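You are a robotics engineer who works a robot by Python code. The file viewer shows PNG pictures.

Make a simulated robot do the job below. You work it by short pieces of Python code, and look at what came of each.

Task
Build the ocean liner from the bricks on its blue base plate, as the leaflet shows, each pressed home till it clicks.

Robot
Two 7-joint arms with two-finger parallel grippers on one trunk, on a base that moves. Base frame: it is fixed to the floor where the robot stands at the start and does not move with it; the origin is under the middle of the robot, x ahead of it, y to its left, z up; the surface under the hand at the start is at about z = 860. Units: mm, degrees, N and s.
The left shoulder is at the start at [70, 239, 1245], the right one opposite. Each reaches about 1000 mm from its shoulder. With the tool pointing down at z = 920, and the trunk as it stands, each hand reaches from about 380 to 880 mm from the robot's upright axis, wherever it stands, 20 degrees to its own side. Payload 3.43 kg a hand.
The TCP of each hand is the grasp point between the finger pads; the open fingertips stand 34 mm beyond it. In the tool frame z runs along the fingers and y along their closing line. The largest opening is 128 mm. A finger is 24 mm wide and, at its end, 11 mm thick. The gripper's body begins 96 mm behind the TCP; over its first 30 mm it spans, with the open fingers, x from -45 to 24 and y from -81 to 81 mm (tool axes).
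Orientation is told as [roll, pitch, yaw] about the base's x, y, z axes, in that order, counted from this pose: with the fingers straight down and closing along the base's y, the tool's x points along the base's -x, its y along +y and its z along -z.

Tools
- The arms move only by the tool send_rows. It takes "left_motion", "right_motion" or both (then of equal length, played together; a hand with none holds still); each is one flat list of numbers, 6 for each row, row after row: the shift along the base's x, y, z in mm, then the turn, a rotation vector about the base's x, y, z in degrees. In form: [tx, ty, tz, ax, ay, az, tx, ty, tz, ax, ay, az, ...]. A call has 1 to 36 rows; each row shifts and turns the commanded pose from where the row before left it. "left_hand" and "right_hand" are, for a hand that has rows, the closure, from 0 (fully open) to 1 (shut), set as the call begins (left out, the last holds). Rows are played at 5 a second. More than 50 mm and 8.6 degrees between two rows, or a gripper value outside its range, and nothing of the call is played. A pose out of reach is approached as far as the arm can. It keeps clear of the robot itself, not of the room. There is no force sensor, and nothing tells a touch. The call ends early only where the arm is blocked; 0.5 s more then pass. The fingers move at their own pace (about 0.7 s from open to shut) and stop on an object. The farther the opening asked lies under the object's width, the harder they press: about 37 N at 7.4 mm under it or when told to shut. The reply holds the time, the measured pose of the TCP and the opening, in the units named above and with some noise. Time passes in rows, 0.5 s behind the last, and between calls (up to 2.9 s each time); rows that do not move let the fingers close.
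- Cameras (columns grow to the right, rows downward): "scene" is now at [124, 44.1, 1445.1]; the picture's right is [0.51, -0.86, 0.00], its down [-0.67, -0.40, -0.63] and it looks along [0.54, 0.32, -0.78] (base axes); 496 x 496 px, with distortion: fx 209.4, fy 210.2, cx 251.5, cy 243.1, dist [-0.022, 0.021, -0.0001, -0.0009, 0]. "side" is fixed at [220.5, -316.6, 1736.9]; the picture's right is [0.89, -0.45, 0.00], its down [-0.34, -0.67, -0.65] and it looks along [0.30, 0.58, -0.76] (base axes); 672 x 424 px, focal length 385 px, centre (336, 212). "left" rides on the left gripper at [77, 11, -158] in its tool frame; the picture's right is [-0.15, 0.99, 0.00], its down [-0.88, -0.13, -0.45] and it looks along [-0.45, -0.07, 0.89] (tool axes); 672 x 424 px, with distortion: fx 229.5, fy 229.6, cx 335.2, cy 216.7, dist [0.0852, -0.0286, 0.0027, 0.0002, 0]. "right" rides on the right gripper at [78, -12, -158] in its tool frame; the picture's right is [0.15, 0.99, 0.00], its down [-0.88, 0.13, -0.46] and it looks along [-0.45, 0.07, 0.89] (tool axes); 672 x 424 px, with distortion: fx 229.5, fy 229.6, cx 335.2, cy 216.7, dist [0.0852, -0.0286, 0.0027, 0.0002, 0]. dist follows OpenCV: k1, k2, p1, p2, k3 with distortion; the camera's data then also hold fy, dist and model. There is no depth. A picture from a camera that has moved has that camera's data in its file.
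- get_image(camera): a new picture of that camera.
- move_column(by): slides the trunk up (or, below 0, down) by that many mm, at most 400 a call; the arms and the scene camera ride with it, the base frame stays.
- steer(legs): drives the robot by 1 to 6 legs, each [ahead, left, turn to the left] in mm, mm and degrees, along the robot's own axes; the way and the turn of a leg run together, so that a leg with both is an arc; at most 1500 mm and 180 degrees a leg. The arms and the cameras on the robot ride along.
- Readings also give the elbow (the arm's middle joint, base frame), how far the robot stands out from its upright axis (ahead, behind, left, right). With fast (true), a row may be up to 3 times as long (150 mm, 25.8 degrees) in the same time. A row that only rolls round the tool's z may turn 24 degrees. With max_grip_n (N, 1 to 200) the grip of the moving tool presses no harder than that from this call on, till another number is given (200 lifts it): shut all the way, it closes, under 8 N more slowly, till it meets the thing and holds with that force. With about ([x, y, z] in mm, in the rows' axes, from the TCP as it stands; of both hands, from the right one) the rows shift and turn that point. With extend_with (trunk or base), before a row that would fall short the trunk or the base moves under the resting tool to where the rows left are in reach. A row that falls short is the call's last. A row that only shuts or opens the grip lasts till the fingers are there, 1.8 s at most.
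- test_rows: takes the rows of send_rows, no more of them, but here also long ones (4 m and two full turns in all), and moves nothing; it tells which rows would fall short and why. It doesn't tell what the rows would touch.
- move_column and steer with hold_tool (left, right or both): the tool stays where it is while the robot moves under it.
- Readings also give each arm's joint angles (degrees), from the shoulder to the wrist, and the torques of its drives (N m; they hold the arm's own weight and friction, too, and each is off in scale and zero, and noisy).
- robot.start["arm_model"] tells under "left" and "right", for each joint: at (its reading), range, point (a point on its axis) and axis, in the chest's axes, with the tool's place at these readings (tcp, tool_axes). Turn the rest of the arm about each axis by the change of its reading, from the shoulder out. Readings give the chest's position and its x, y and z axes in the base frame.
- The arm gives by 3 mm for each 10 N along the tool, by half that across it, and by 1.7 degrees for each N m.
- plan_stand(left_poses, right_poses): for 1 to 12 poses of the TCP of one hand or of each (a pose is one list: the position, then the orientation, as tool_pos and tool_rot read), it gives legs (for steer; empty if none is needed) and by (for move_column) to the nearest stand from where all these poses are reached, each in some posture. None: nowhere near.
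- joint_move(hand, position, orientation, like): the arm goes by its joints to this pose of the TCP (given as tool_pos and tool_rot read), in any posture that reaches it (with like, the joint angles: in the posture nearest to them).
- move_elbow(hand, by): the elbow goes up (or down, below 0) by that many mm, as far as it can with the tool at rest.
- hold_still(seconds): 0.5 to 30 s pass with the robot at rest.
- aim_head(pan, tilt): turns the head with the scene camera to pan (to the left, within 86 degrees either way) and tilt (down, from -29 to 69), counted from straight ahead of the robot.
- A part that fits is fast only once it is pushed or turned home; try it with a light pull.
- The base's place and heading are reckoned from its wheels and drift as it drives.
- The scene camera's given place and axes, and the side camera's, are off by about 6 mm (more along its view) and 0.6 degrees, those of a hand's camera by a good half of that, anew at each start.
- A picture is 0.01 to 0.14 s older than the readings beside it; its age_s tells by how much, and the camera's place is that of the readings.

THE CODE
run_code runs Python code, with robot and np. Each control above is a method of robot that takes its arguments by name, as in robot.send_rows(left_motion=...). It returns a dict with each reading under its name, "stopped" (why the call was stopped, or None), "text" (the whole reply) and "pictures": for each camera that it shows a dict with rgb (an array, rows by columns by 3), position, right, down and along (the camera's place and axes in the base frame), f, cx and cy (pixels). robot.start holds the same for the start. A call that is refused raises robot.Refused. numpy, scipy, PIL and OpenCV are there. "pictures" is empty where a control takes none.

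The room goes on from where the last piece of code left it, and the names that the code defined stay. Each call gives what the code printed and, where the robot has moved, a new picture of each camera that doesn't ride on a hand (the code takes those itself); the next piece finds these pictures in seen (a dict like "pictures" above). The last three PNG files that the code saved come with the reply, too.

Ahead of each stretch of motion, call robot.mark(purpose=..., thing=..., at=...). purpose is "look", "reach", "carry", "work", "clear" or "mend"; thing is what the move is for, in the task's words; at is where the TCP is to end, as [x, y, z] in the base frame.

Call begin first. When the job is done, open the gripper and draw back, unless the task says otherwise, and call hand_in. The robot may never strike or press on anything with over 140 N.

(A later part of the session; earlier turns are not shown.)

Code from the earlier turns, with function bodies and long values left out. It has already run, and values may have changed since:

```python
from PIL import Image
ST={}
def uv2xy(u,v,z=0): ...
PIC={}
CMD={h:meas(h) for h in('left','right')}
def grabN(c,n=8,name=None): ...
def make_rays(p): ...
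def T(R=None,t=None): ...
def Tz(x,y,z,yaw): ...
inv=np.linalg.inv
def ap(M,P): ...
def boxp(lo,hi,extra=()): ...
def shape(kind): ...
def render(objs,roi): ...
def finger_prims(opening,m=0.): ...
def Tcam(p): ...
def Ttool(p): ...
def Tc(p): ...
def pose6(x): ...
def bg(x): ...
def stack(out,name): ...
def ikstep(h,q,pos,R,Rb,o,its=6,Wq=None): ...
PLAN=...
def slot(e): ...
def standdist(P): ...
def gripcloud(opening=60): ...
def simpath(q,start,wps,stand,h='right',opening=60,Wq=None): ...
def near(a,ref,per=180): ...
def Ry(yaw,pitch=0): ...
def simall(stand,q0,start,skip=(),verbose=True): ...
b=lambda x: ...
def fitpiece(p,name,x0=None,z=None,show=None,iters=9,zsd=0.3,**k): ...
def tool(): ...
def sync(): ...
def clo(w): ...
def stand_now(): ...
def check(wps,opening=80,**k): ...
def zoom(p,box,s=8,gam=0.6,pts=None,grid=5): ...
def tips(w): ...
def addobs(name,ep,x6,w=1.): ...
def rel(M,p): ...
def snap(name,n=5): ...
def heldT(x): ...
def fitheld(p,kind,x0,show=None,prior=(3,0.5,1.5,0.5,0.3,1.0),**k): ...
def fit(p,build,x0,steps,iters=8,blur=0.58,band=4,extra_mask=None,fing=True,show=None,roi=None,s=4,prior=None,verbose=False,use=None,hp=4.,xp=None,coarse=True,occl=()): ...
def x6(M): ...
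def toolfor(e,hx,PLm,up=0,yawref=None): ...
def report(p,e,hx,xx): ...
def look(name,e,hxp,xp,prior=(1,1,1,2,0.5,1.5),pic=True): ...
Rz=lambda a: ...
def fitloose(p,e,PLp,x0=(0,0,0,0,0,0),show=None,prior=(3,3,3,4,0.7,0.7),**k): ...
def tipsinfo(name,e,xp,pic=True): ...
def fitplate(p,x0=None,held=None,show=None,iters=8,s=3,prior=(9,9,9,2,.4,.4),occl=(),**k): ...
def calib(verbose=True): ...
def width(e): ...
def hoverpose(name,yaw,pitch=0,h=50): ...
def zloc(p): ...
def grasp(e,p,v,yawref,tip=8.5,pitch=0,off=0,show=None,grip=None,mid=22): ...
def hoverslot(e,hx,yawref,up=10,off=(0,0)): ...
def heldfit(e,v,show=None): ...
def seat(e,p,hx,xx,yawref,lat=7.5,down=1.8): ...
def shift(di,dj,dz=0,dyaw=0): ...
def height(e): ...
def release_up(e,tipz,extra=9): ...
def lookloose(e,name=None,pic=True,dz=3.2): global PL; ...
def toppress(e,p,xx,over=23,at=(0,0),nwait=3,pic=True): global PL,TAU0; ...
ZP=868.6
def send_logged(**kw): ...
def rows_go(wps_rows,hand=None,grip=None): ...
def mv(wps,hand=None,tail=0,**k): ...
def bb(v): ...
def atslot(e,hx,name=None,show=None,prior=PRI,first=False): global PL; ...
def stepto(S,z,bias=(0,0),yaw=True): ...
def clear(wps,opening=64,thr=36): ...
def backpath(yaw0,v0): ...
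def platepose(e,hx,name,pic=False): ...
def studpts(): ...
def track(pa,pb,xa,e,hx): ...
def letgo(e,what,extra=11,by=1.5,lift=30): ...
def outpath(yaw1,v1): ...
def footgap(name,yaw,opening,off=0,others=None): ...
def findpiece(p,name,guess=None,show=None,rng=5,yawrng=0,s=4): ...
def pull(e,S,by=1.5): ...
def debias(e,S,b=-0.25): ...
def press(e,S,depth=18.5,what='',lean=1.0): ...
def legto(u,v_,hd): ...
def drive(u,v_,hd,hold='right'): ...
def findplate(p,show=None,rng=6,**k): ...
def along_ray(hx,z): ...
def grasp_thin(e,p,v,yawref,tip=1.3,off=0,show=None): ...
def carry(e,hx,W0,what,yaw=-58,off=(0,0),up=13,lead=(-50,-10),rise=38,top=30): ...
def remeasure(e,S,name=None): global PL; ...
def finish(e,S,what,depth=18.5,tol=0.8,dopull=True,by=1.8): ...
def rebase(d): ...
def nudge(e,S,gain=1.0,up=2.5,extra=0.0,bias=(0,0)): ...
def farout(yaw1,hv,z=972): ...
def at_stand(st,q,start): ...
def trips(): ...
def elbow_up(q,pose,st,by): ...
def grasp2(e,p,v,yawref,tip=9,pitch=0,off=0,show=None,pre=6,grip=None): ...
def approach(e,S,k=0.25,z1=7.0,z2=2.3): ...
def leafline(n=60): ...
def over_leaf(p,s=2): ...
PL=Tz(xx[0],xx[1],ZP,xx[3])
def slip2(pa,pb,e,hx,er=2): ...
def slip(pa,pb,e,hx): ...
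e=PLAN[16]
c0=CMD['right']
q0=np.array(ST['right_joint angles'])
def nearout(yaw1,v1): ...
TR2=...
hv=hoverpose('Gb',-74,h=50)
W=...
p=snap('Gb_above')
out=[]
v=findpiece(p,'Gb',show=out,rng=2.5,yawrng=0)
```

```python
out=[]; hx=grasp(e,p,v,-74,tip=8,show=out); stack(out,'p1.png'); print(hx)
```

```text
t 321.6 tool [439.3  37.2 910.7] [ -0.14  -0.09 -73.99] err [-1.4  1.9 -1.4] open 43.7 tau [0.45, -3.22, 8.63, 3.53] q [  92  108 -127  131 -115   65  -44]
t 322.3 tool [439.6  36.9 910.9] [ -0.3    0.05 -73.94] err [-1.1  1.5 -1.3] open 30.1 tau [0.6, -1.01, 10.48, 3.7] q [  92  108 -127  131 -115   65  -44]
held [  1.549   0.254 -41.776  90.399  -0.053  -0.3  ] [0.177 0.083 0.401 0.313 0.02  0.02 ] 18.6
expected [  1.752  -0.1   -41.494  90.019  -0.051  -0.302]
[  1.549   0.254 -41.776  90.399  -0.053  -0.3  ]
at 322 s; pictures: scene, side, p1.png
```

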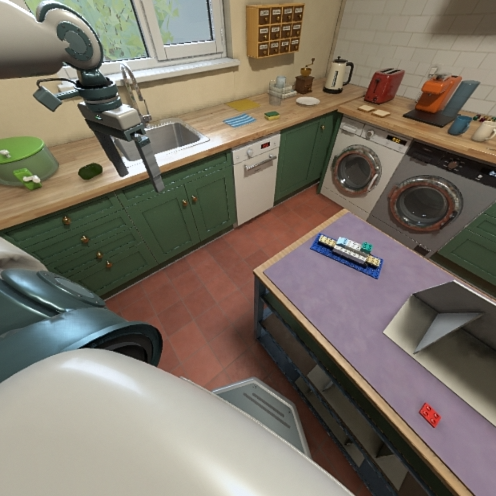

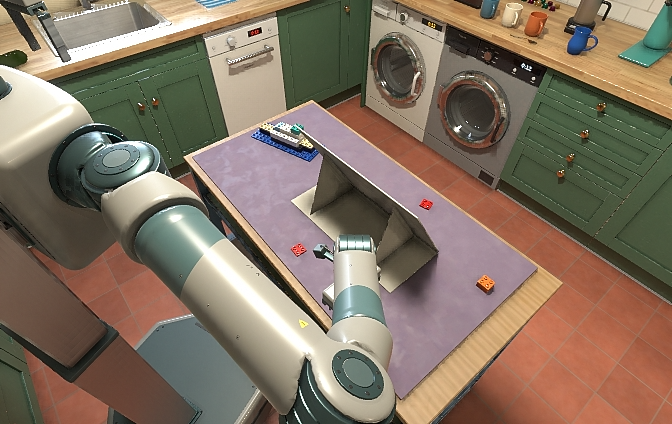

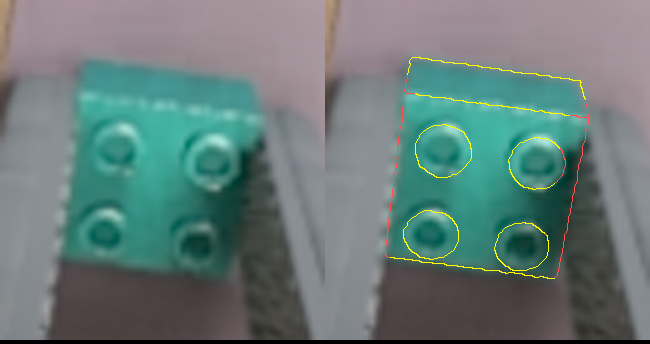

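```python
hx=along_ray(hx,-41.6)
W0=[(uv2xy(458,5,954),Ry(-74)),(uv2xy(480,110,955),Ry(-74)),(uv2xy(480,360,962),Ry(-72)),(uv2xy(530,470,992),Ry(-66))]
S=carry(e,hx,W0,'teal 2x2 brick',yaw=-58,off=(0,0),up=14.5,lead=(-45,-10),rise=30,top=18)
```

```text
tight: []
sim [  88.    7. -105.   58.  -83.   76.  -36.] {'err': np.float64(0.0), 'grip': 36, 'arm': 77, 'jm': (3, 4), 'n': 20, 'elb': array([ 586.,  282., 1302.])}
20 rows: every row is in reach
t 327.0 tool [565.1 736.5 986.9] [ -0.4    0.04 -59.16] err [ 1.1  1.7 -2.5] open 30.1 tau [32.72, -2.32, 12.46, -1.3] q [  86    8 -101   59  -87   78  -36]
   elbow [ 587.  281. 1292.]
held [  1.773   0.364 -41.555  90.283  -0.053  -0.3  ] [0.103 0.122 0.148 0.373 0.02  0.02 ] 29.5
plate [563.048 733.383 869.208 121.509   0.035  -0.075] 27.1
piece against its seat: dx,dy,dz,yaw,roll,pitch [ 0.09 -3.32 12.08 -0.33 -0.09  0.06]
   along i, j, up: [ 0.09 -3.32 12.08] yaw -0.33 tool height 53.66
at 327 s; pictures: scene, side, p1.png
```

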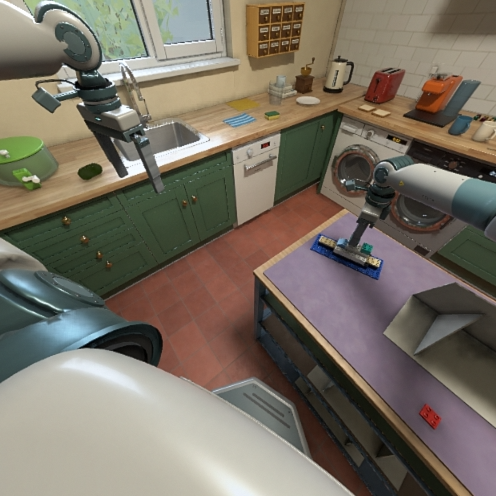

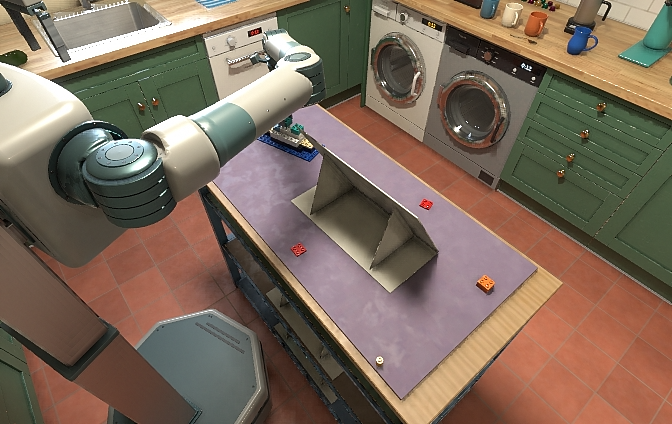

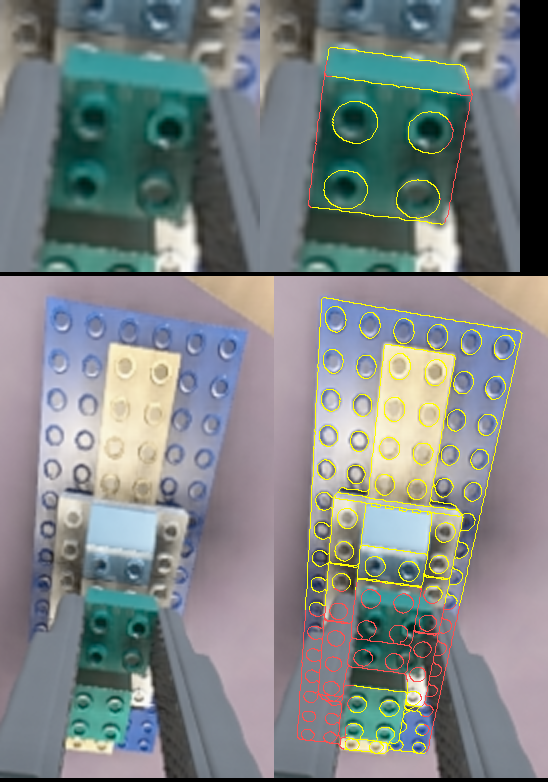

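```python
S['hx'][1]=0.17; S['d']=(inv(pose6(S['xx']))@Ttool(S['p'])@heldT(S['hx']))[:3,3]-slot(e)[:3,3]; print(S['d']); S=approach(e,S,k=0.15,z1=7.0)
```

```text
[ 0.096 -3.185 12.084]
t 327.8 tool [562.4 735.2 980.6] [ -0.45   0.03 -58.76] err [ 0.6  1.9 -3.7] open 30.1 tau [31.77, -1.97, 12.05, -0.07] q [  86    8 -101   60  -88   78  -36]
plate [562.606 733.353 867.935 121.423   0.054   0.015] 27.7
plate [562.618 733.359 867.915 121.426   0.043   0.017] 27.7
   along i, j, up: [ 0.03 -0.55  7.08] yaw 0.15 tool height 48.65
t 328.4 tool [561.  735.8 977.4] [ -0.41  -0.01 -58.81] err [-0.3  2.8 -2.1] open 30.1 tau [30.79, -3.44, 10.74, 0.76] q [  86    8 -101   60  -88   78  -36]
plate [561.64  734.059 867.918 121.392  -0.003   0.059] 28.1
plate [561.636 734.06  867.936 121.387  -0.007   0.06 ] 28.1
   along i, j, up: [ 0.1  -0.25  3.92] yaw 0.14 tool height 45.5
at 328 s; pictures: scene, side, p1.png
```

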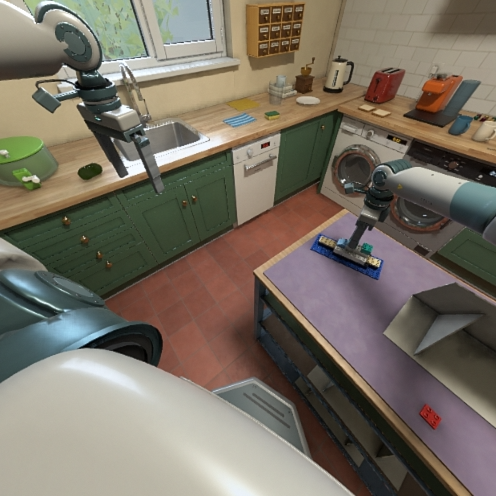

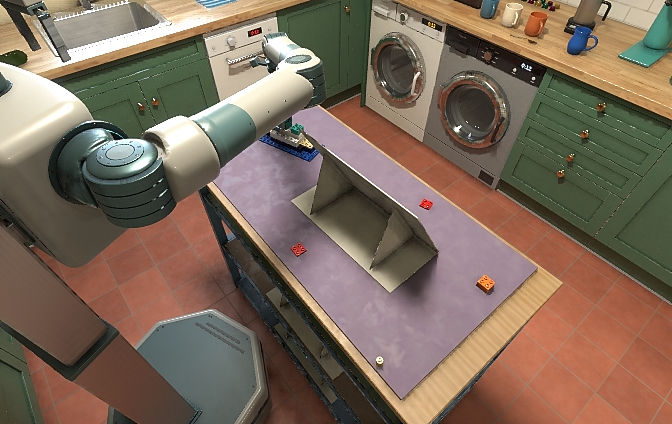

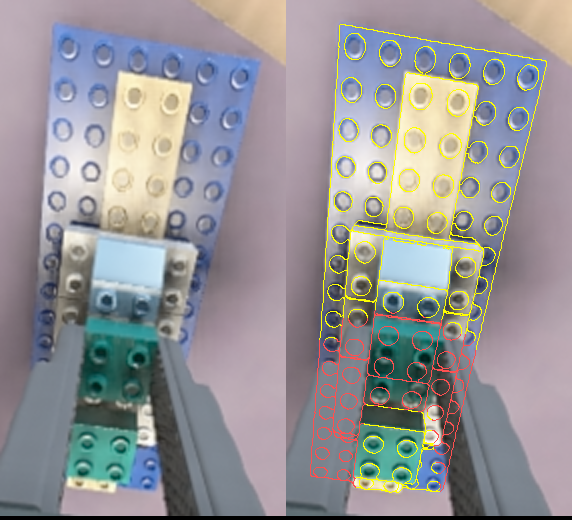

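```python
ok=finish(e,S,'teal 2x2 brick',depth=16.0,by=1.2); print(ok)
```

```text
t 329.2 tool [562.5 733.9 974.6] [ -0.14   0.11 -58.8 ] err [ 1.3  1.1 11.1] open 30.1 tau [16.9, -3.13, 2.8, 0.26] q [  85    7 -101   58  -88   77  -36]
   track n 46 move [-0.2   0.1  -4.08 -0.34 -0.11 -0.06] rms px 0.16
slip px [-0.    0.03]
>>> dropped 4.08 now [-0.11 -0.14 -0.16] force about 25
t 330.4 tool [559.  735.3 976.7] [ -0.49   0.09 -58.75] err [-2.1  2.5 -3.3] open 30.1 tau [34.33, -2.63, 13.29, -1.59] q [  85    8 -101   60  -88   78  -35]
   track n 46 move [-0.28  0.03 -4.13 -0.11 -0.12 -0.03] rms px 0.13
slip px [0.01 0.  ]
>>> pull: hand rose by 2.0 and against the plate by -0.05
True
at 330 s; pictures: scene, side, p1.png
```

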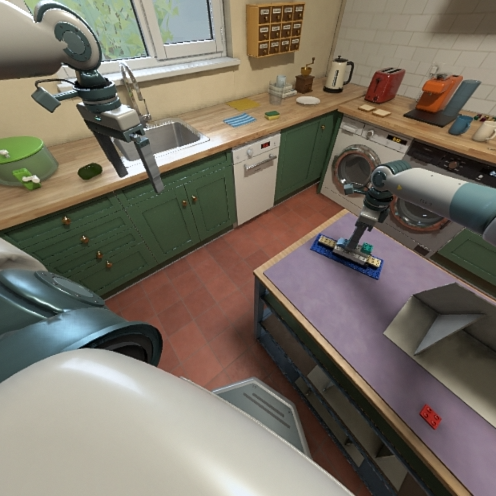

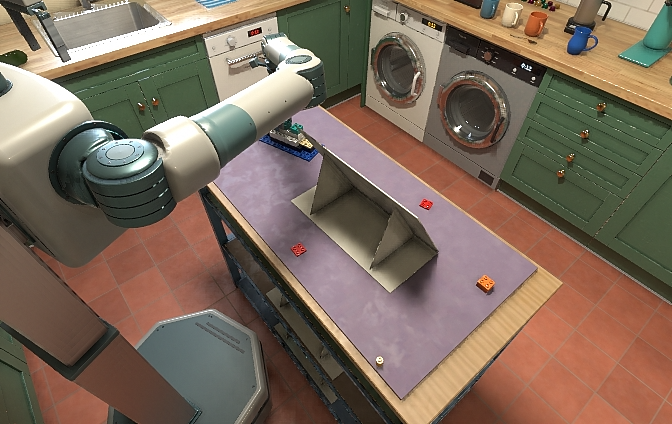

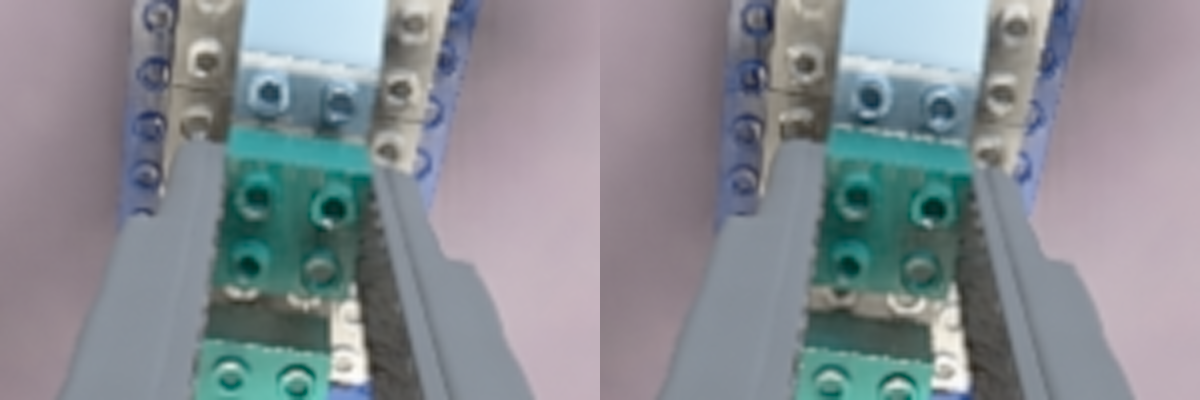

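```python
letgo(e,'teal 2x2 brick',extra=12,by=1.3,lift=32)
e=PLAN[17]; hv=hoverpose('Ra',-79.8,h=42)
W=[(uv2xy(625,545,1006),Ry(-61)),(uv2xy(525,465,982),Ry(-68)),(uv2xy(480,350,960),Ry(-76)),(hv[0]+uv2xy(8,60,6),hv[1]),hv]
clear(W,44); r=check(W+[hoverpose('Ra',-79.8,h=1.5)],44); assert 'every row' in r['text']
robot.mark(purpose='reach',thing='red 2x2 plate',at=list(np.round(hv[0]-[0,0,41])))
mv(W,tail=1)
p=snap('Ra_above'); out=[]
v=findpiece(p,'Ra',show=out,rng=2.5,yawrng=0); stack(out,'p1.png')
```

```text
t 331.2 tool [560.6 734.7 974.7] [ -0.46  -0.01 -58.82] err [-0.6  1.9 -3. ] open 30.1 tau [33.62, -3.29, 11.19, -0.09] q [  85    8 -101   60  -88   78  -35]
t 332.6 tool [ 560.3  735.4 1007.3] [ -0.49  -0.08 -58.75] err [-0.9  2.7 -2.4] open 43.4 tau [34.14, -2.73, 13.36, -0.28] q [  88    8 -100   61  -87   80  -35]
tight: []
sim [  81.   65. -120.  139. -123.   69.   14.] {'err': np.float64(0.0), 'grip': 40, 'arm': 66, 'jm': (2, 4), 'n': 14, 'elb': array([ 497., -130., 1277.])}
14 rows: every row is in reach
t 335.8 tool [412.7 284.7 942.4] [ -0.16   0.08 -79.84] err [ 2.2  2.6 -2.9] open 43.4 tau [14.32, -0.92, 9.01, 4.76] q [  87   67 -118  142 -116   72   13]
   elbow [ 492. -136. 1294.]
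Ra [413.064 281.626 868.998  10.454] [0.08  0.155 0.42  0.289] 19.0 moved [ 2.5 -0.4  0.3]
at 336 s; pictures: scene, side, p1.png
```

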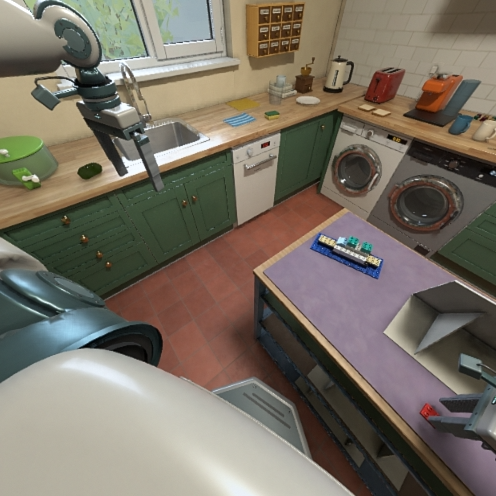

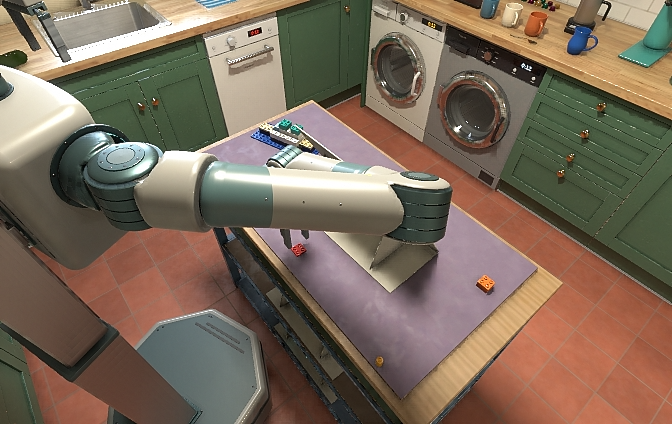

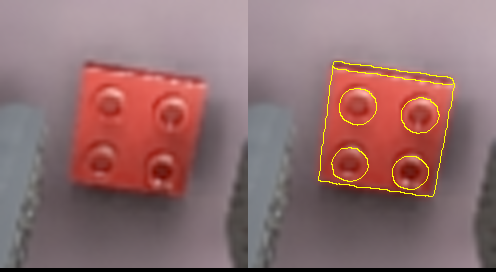

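```python
out=[]; hx=grasp_thin(e,p,v,-80,tip=1.6,show=out); stack(out,'p1.png'); print(hx)
```

```text
t 337.0 tool [411.1 280.3 910.4] [ -0.22  -0.06 -79.76] err [ 0.2  1.3 -2.6] open 41.5 tau [14.95, 0.48, 8.35, 4.03] q [  83   66 -121  139 -121   69   14]
Ra [411.884 281.292 868.637  10.454] [0.08  0.132 0.343 0.295] 18.1
last step [ 0.78  0.99 -6.18]
t 338.0 tool [409.8 282.5 904.5] [ -0.14   0.07 -79.81] err [-1.1  2.5 -2.4] open 41.5 tau [14.11, 0.09, 9.57, 4.21] q [  82   65 -121  139 -122   69   14]
t 339.0 tool [409.9 282.4 904.4] [ -0.18   0.02 -79.81] err [-1.   2.4 -2.4] open 30.8 tau [14.21, 0.6, 8.69, 4.53] q [  82   65 -121  139 -122   69   14]
held [  0.358   0.096 -34.861  90.017  -0.021  -0.178] [0.18  0.108 0.429 0.363 0.02  0.02 ] 17.2
expected [  1.471  -0.1   -34.939  90.259  -0.021  -0.179]
[  0.358   0.096 -34.861  90.017  -0.021  -0.178]
at 339 s; pictures: scene, side, p1.png
```

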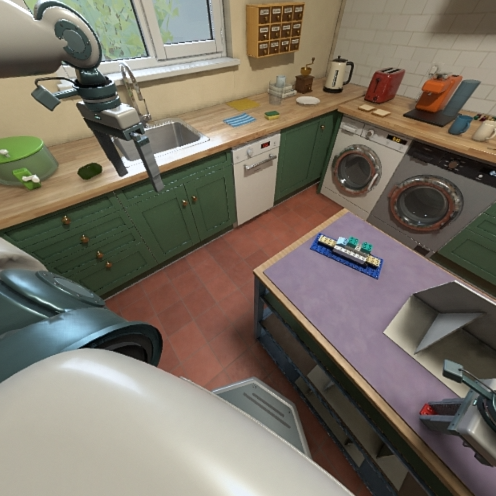

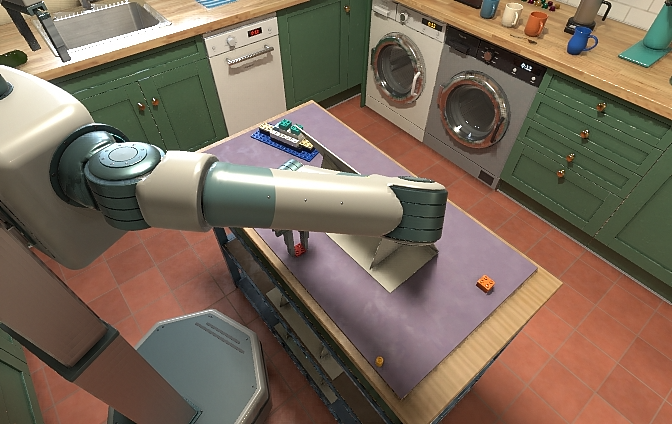

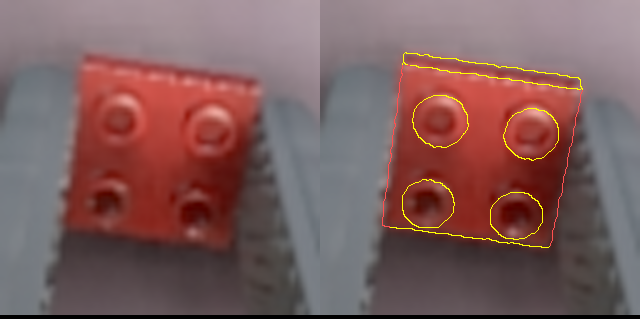

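```python
hx=along_ray(hx,-34.9)
W0=[(uv2xy(474,250,950),Ry(-78)),(uv2xy(482,360,964),Ry(-73)),(uv2xy(540,465,1002),Ry(-66))]
S=carry(e,hx,W0,'red 2x2 plate',yaw=-58,off=(0,1.5),up=14.5,lead=(-45,-12),rise=26,top=16)
```

```text
tight: [(494, 382, 972, -72, 35, [-45.0, 81.0, -126.0])]
sim [  89.   14. -103.   66.  -85.   78.  -36.] {'err': np.float64(0.0), 'grip': 35, 'arm': 70, 'jm': (3, 4), 'n': 14, 'elb': array([ 600.,  233., 1308.])}
14 rows: every row is in reach
t 342.5 tool [ 589.1  693.9 1002. ] [ -0.25   0.08 -58.79] err [3.4 0.8 0.1] open 30.8 tau [31.49, -2.34, 13.08, -0.79] q [  89   14 -102   66  -86   78  -36]
   elbow [ 596.  229. 1306.]
held [  0.332  -0.047 -34.92   89.911  -0.021  -0.178] [0.095 0.147 0.146 0.308 0.02  0.02 ] 28.2
plate [561.487 733.493 868.272 121.389   0.075   0.057] 26.5
piece against its seat: dx,dy,dz,yaw,roll,pitch [-0.54 -2.71 15.62 -0.21  0.11 -0.01]
   along i, j, up: [-0.54 -2.71 15.62] yaw -0.21 tool height 50.53
at 342 s; pictures: scene, side, p1.png
```

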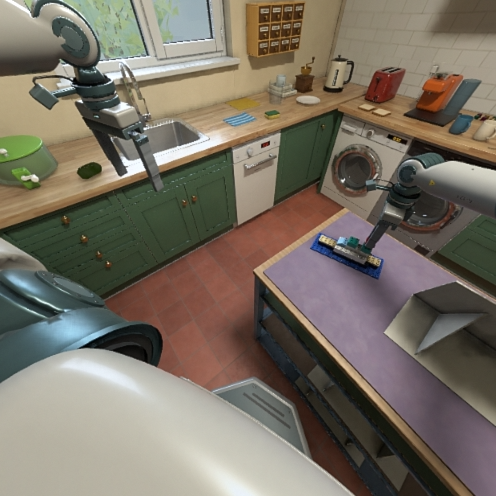

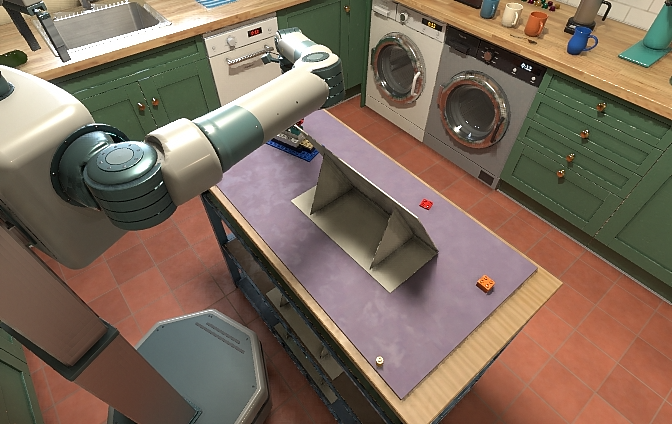

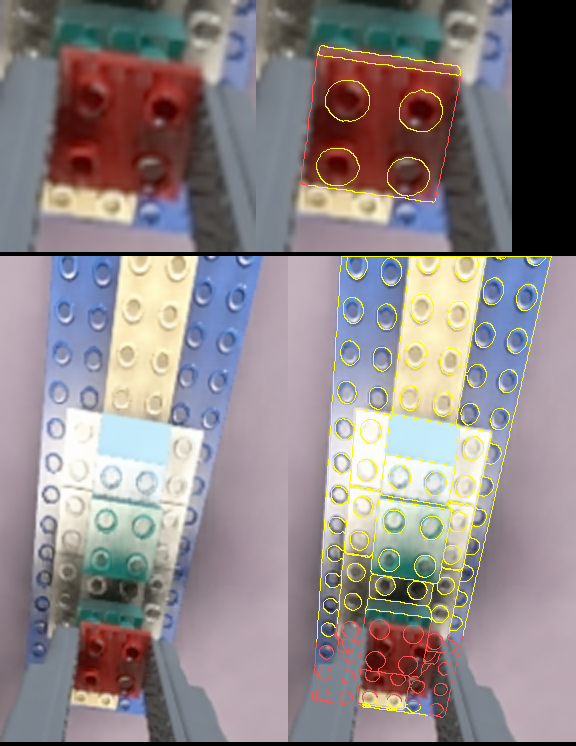

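```python
S=debias(e,S,0.0); print(S['d']); S=approach(e,S,k=0.15,z1=7.2)
```

```text
[-0.543 -2.714 15.616]
t 343.7 tool [585.  694.3 992.6] [ -0.29   0.16 -58.86] err [ 1.5  2.  -0.9] open 30.8 tau [30.57, -2.64, 12.57, 0.38] q [  88   14 -103   66  -86   77  -36]
plate [561.45  733.743 869.269 121.347   0.083   0.012] 24.5
plate [561.454 733.733 869.295 121.349   0.091   0.013] 24.4
   along i, j, up: [1.82 0.69 5.21] yaw -0.24 tool height 40.12
t 344.4 tool [584.8 693.5 991.8] [ -0.16   0.3  -58.86] err [-0.2  2.4  1.2] open 30.8 tau [27.58, -0.37, 9.18, -2.0] q [  88   14 -103   66  -86   77  -36]
plate [561.489 733.773 868.825 121.355   0.007  -0.092] 25.0
plate [561.485 733.774 868.792 121.354   0.014  -0.097] 25.0
   along i, j, up: [1.47 1.13 4.94] yaw -0.25 tool height 39.85
at 344 s; pictures: scene, side, p1.png
```

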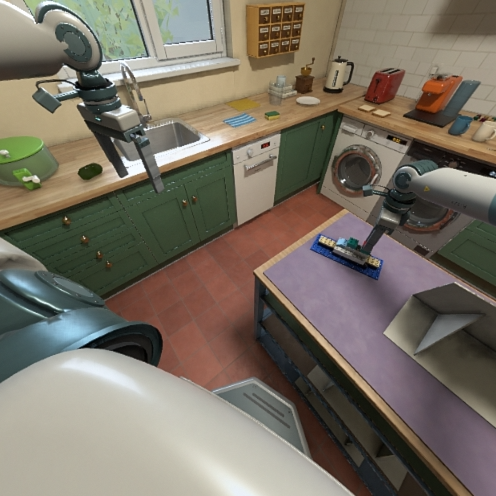

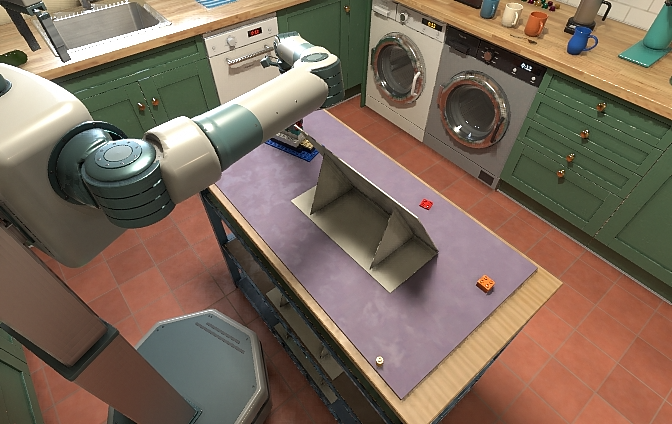

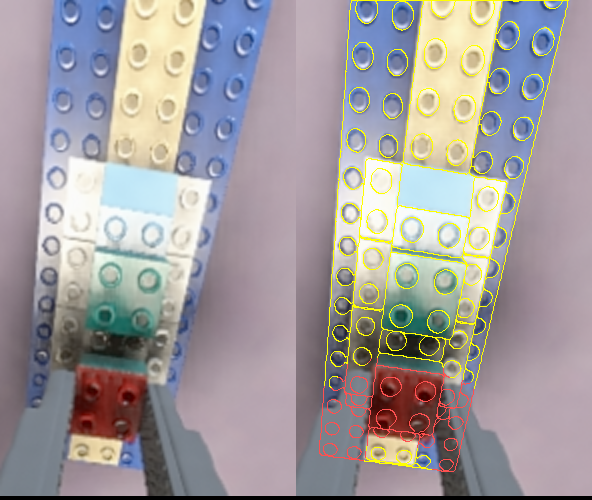

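```python
robot.mark(purpose='mend',thing='red 2x2 plate',at=list(np.round(CMD['right'][0])))
rows_go([shift(0,0,3.5),shift(0,-0.4,6.0)]); S=remeasure(e,S,'Ra_up')
if S['d'][2]>5.4:
    stepto(S,2.9); S=remeasure(e,S,'Ra_rest2')
```

```text
t 345.4 tool [583.8 693.2 995. ] [ -0.29   0.12 -58.79] err [-1.5  1.8 -1.6] open 30.8 tau [33.14, -0.93, 12.82, 0.25] q [  88   14 -103   66  -86   77  -36]
plate [559.544 732.877 869.81  121.42    0.064   0.024] 25.9
plate [559.542 732.874 869.831 121.419   0.066   0.024] 25.9
   along i, j, up: [1.14 0.22 7.02] yaw -0.24 tool height 41.93
t 346.0 tool [585.  692.1 991.3] [ -0.28   0.18 -58.84] err [-1.1  1.6 -1.2] open 30.8 tau [30.31, -0.92, 11.88, -0.96] q [  88   14 -103   66  -86   77  -36]
plate [560.052 732.622 868.915 121.355   0.032  -0.029] 26.0
plate [560.05  732.624 868.889 121.351   0.033  -0.037] 26.0
   along i, j, up: [ 0.2  -0.03  4.33] yaw -0.22 tool height 39.24
at 346 s; pictures: scene, side, p1.png
```

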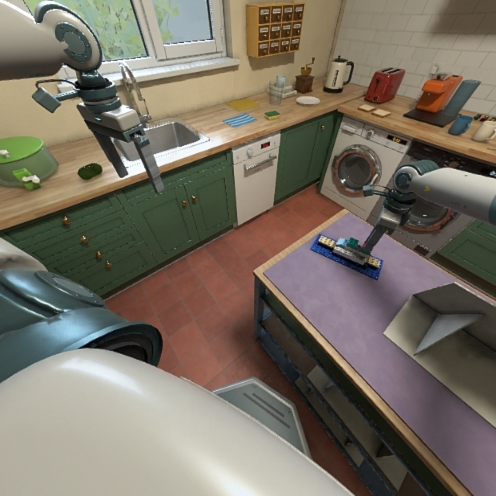

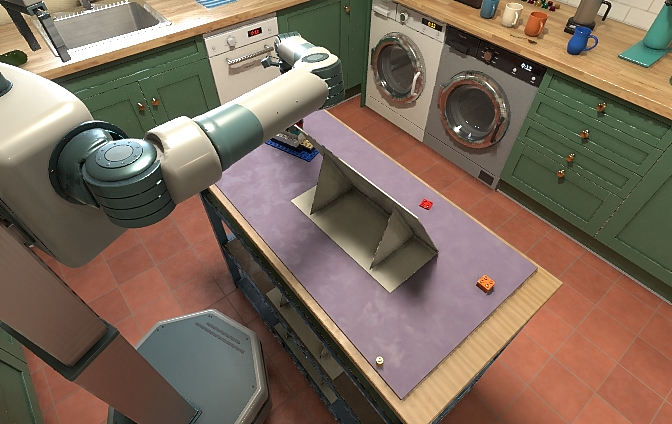

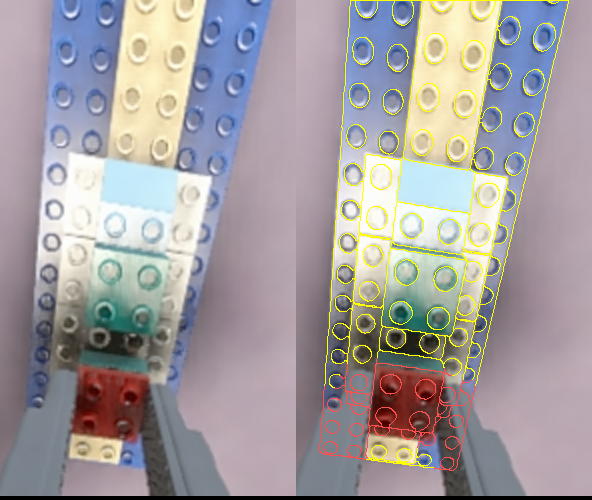

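```python
S['d']=np.array([0.05,-0.03,3.7])
ok=finish(e,S,'red 2x2 plate',depth=15.5,by=0.8); print(ok)
```

```text
t 346.9 tool [585.6 693.2 988.4] [ -0.07   0.16 -58.77] err [-0.5  2.8 11.4] open 30.8 tau [16.61, -3.75, 3.11, -1.33] q [  87   14 -103   65  -86   76  -37]
   track n 52 move [ 0.08 -0.02 -3.59 -0.15  0.05  0.02] rms px 0.13
slip px [0.01 0.01]
>>> dropped 3.59 now [ 0.13 -0.05  0.11] force about 25
t 348.0 tool [584.6 692.5 988.3] [ -0.34  -0.   -58.77] err [-1.5  2.1 -4.1] open 30.8 tau [34.05, -2.46, 13.98, -1.86] q [  88   14 -103   66  -86   77  -35]
   track n 52 move [ 0.07  0.04 -3.43 -0.13 -0.2  -0.01] rms px 0.15
slip px [ 0.02 -0.  ]
>>> pull: hand rose by -0.0 and against the plate by 0.16
True
at 348 s; pictures: scene, side, p1.png
```

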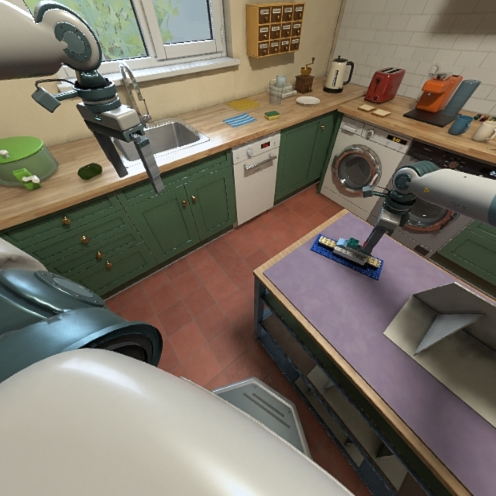

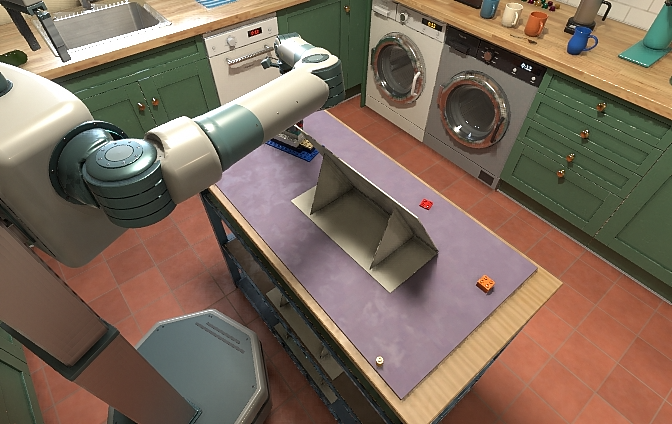

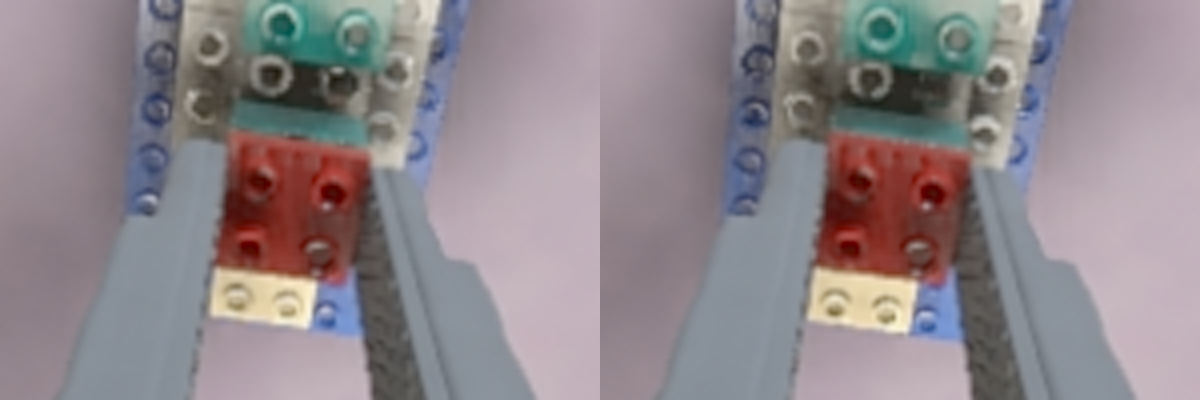

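```python
letgo(e,'red 2x2 plate',extra=11,by=1.0,lift=24)
p=snap('Ra_done'); xx=fitplate(p,None,iters=8); PL=Tz(xx[0],xx[1],ZP,xx[3])
e=PLAN[18]; hv=hoverpose('Rb',-59.7,h=42)
W=[(uv2xy(775,465,1008),Ry(-59)),(uv2xy(812,320,980),Ry(-59)),(hv[0]+uv2xy(-12,70,14),hv[1]),hv]
clear(W,44); r=check(W+[hoverpose('Rb',-59.7,h=1.5)],44); assert 'every row' in r['text']
robot.mark(purpose='reach',thing='red 2x2 plate',at=list(np.round(hv[0]-[0,0,41])))
mv(W,tail=1)
p=snap('Rb_above'); out=[]
v=findpiece(p,'Rb',show=out,rng=2.5,yawrng=0); stack(out,'p1.png')
print(simpath(ST['right_joint angles'],CMD['right'],[hoverpose('Rb',-59.7,h=1.5)],stand_now(),opening=44)[2])
```

```text
t 348.6 tool [585.  691.3 989. ] [ -0.32   0.23 -58.81] err [-1.1  0.9 -1.5] open 30.8 tau [33.1, -2.39, 13.83, 0.88] q [  88   14 -103   66  -86   76  -36]
t 350.0 tool [ 584.7  691.9 1013. ] [ -0.28   0.12 -58.83] err [-1.4  1.5 -1.6] open 42.7 tau [33.71, -2.06, 13.69, -1.0] q [  90   15 -102   68  -85   78  -35]
plate [561.292 732.032 869.52  121.347   0.118   0.06 ] 25.7
tight: []
sim [  79.   50. -103.   54.  -83.   68.  -83.] {'err': np.float64(0.0), 'grip': 60, 'arm': 50, 'jm': (36, 6), 'n': 14, 'elb': array([ 561.,  -34., 1260.])}
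14 rows: every row is in reach
t 353.8 tool [824.1 263.8 942.2] [ -0.19   0.06 -59.62] err [-0.1  1.7 -3.1] open 42.7 tau [26.31, 1.25, 11.12, -0.79] q [  81   52 -100   56  -85   72  -82]
   elbow [ 554.  -42. 1278.]
Rb [825.226 262.609 869.618  30.282] [0.104 0.119 0.384 0.238] 18.3 moved [1.1 0.4 0. ]
{'err': np.float64(0.0), 'grip': 77, 'arm': 46, 'jm': (42, 6), 'n': 1, 'elb': array([ 561.,  -34., 1256.])}
at 354 s; pictures: scene, side, p1.png
```

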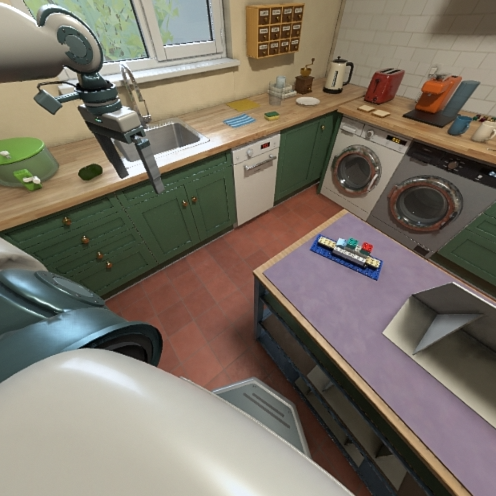

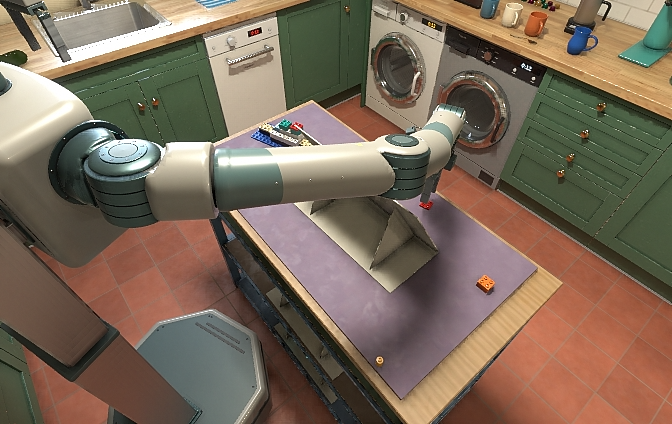

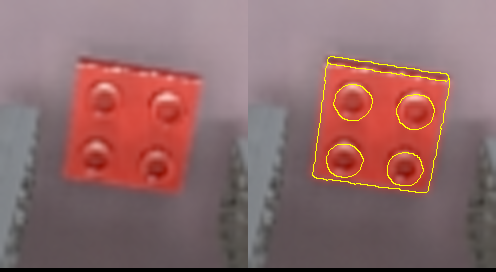

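```python
out=[]; hx=grasp_thin(e,p,v,-60,tip=1.6,show=out); stack(out,'p1.png'); print(hx)
```

```text
t 354.9 tool [824.  262.  910.8] [ -0.24   0.07 -60.12] err [-1.3  1.1 -2.7] open 40.8 tau [26.22, 2.94, 10.81, -1.79] q [  78   50 -100   53  -84   70  -83]
Rb [824.623 261.722 868.932  30.512] [0.092 0.109 0.313 0.231] 17.7
last step [ 0.62 -0.28 -6.25]
t 355.6 tool [825.2 262.5 904.2] [ -0.18   0.14 -60.09] err [-0.1  1.6 -3.1] open 40.8 tau [26.16, 2.49, 10.63, -1.39] q [  77   50 -100   53  -84   69  -84]
t 356.1 tool [823.6 262.8 903.5] [  0.16   0.28 -60.14] err [-1.6  1.9 -3.8] open 30.5 tau [26.11, 5.52, 11.12, 0.13] q [  77   50 -100   53  -84   69  -83]
held [  0.77   -0.043 -34.788  89.424  -0.277   0.161] [0.177 0.09  0.411 0.314 0.02  0.02 ] 20.0
expected [  1.605  -0.1   -34.85   90.653  -0.276   0.161]
[  0.77   -0.043 -34.788  89.424  -0.277   0.161]
at 356 s; pictures: scene, side, p1.png
```

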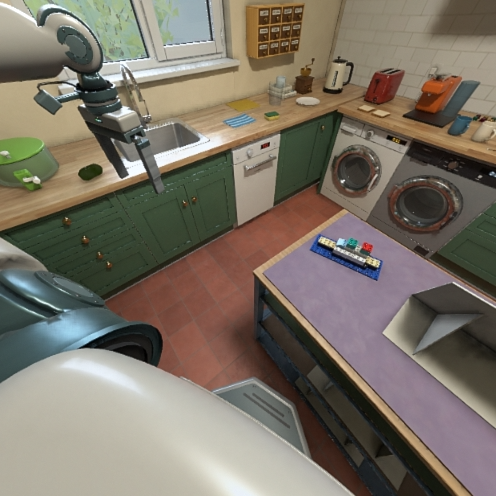

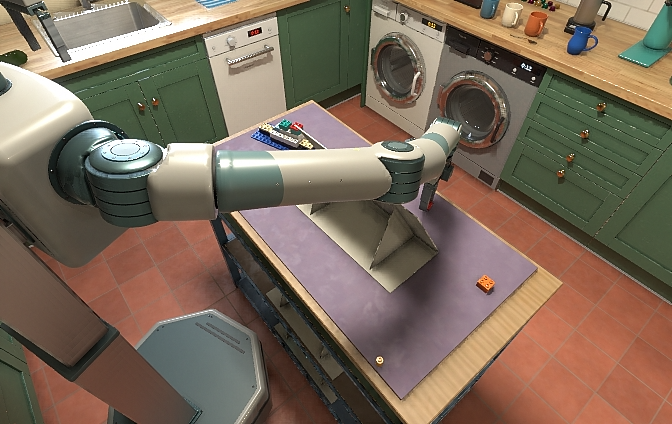

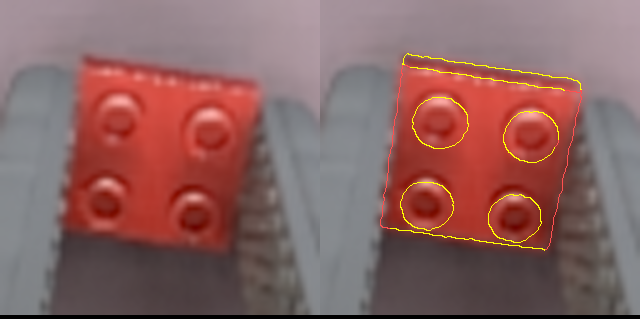

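```python
hx=along_ray(hx,-35.15); hx[3]=89.85
W0=[(uv2xy(842,150,962),Ry(-60)),(uv2xy(815,320,992),Ry(-60)),(uv2xy(800,480,1020),Ry(-59))]
S=carry(e,hx,W0,'red 2x2 plate',yaw=-58,off=(0,0),up=15.5,lead=(40,-12),rise=26,top=16)
```

```text
tight: []
sim [  87.    8. -100.   61.  -88.   79.  -35.] {'err': np.float64(0.0), 'grip': 76, 'arm': 47, 'jm': (31, 2), 'n': 15, 'elb': array([ 591.,  271., 1299.])}
15 rows: every row is in reach
t 360.6 tool [ 560.9  735.3 1000.3] [  0.13   0.26 -58.48] err [-0.4  2.2 -2.9] open 30.5 tau [34.07, -1.86, 13.03, -0.9] q [ 86   9 -99  62 -89  79 -35]
   elbow [ 587.  269. 1301.]
held [  1.042  -0.049 -35.129  89.731  -0.278   0.161] [0.095 0.144 0.148 0.361 0.02  0.02 ] 30.0
plate [560.734 732.232 868.034 121.465  -0.011   0.015] 27.9
piece against its seat: dx,dy,dz,yaw,roll,pitch [ 1.66 -1.85 13.89 -0.15  0.    0.04]
   along i, j, up: [ 1.66 -1.85 13.89] yaw -0.15 tool height 49.04
at 361 s; pictures: scene, side, p1.png
```

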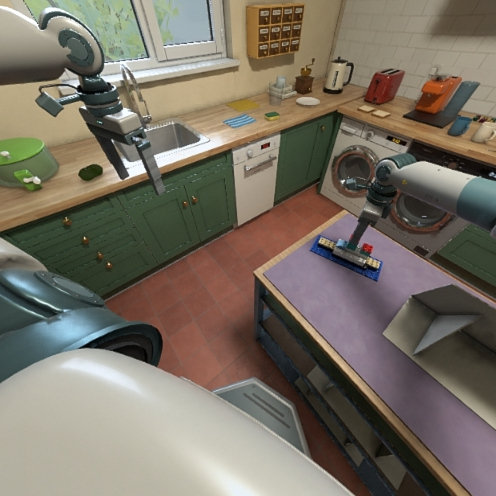

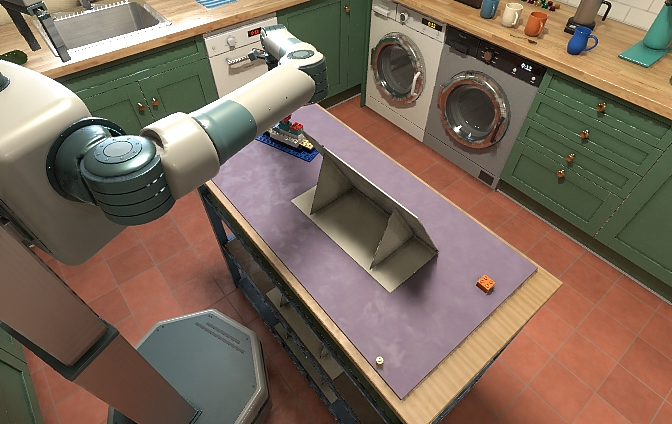

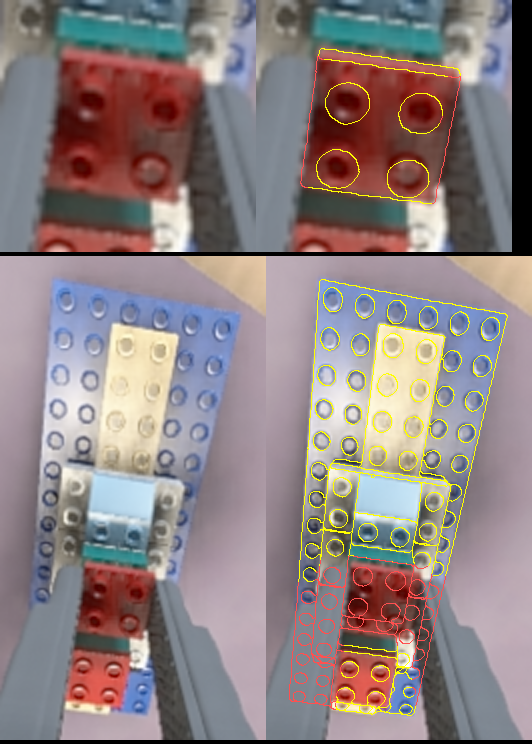

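```python
S=debias(e,S,0.0); print(S['d']); S=approach(e,S,k=0.15,z1=8.3,z2=2.6)
```

```text
[ 1.659 -1.913 13.894]
t 361.5 tool [560.8 732.5 995.2] [ -0.02   0.2  -58.56] err [ 0.1  1.4 -2.3] open 30.5 tau [32.77, -3.1, 12.83, -0.13] q [ 86   9 -99  62 -89  79 -35]
plate [560.557 732.254 867.981 121.402   0.013   0.046] 26.7
plate [560.531 732.246 867.977 121.388   0.025   0.045] 26.7
   along i, j, up: [-0.88 -0.31  8.9 ] yaw -0.16 tool height 44.05
t 362.4 tool [560.8 732.7 989.9] [  0.05   0.24 -58.34] err [ 0.9  1.1 -1.4] open 30.5 tau [29.73, -2.48, 11.02, -0.6] q [  85    9 -100   61  -89   78  -35]
plate [561.065 731.935 868.283 121.5     0.014   0.014] 27.8
plate [561.083 731.944 868.278 121.513   0.013   0.019] 27.8
   along i, j, up: [-0.04 -0.24  3.26] yaw -0.07 tool height 38.41
at 362 s; pictures: scene, side, p1.png
```

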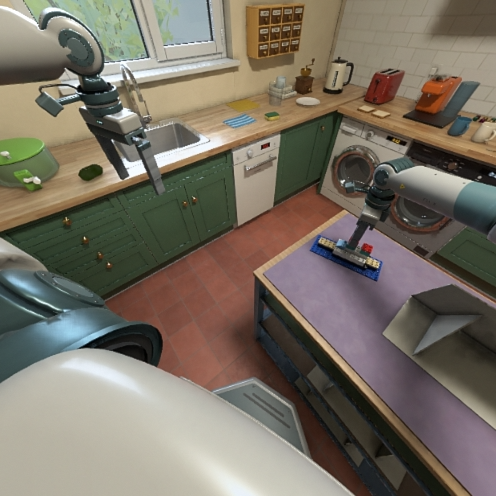

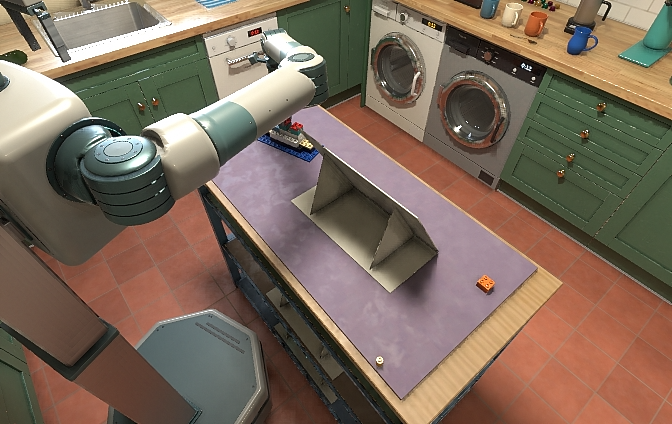

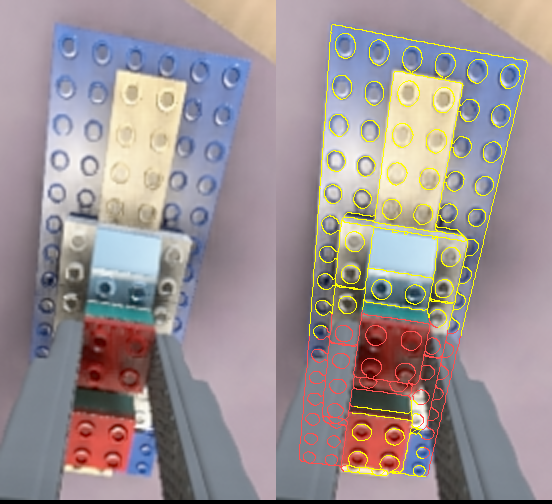

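```python
ok=finish(e,S,'red 2x2 plate',depth=15.5,by=1.2); print(ok)
```

```text
t 363.2 tool [559.7 733.1 987. ] [  0.25   0.32 -58.52] err [-0.   1.5 11.3] open 30.5 tau [16.32, -5.76, 2.83, 2.14] q [  85    8 -100   60  -89   78  -35]
   track n 45 move [ 0.07  0.01 -3.49 -0.11 -0.1  -0.02] rms px 0.16
slip px [0.01 0.01]
>>> dropped 3.49 now [ 0.03 -0.23 -0.22] force about 25
t 364.1 tool [559.9 732.7 988.5] [  0.1    0.23 -58.45] err [ 0.2  1.1 -3.2] open 30.5 tau [35.58, -1.9, 13.74, 1.05] q [  85    9 -100   62  -89   78  -34]
   track n 45 move [ 0.19 -0.01 -3.33  0.02  0.04 -0.05] rms px 0.13
slip px [0.   0.02]
>>> pull: hand rose by 1.5 and against the plate by 0.15
True
at 364 s; pictures: scene, side, p1.png
```

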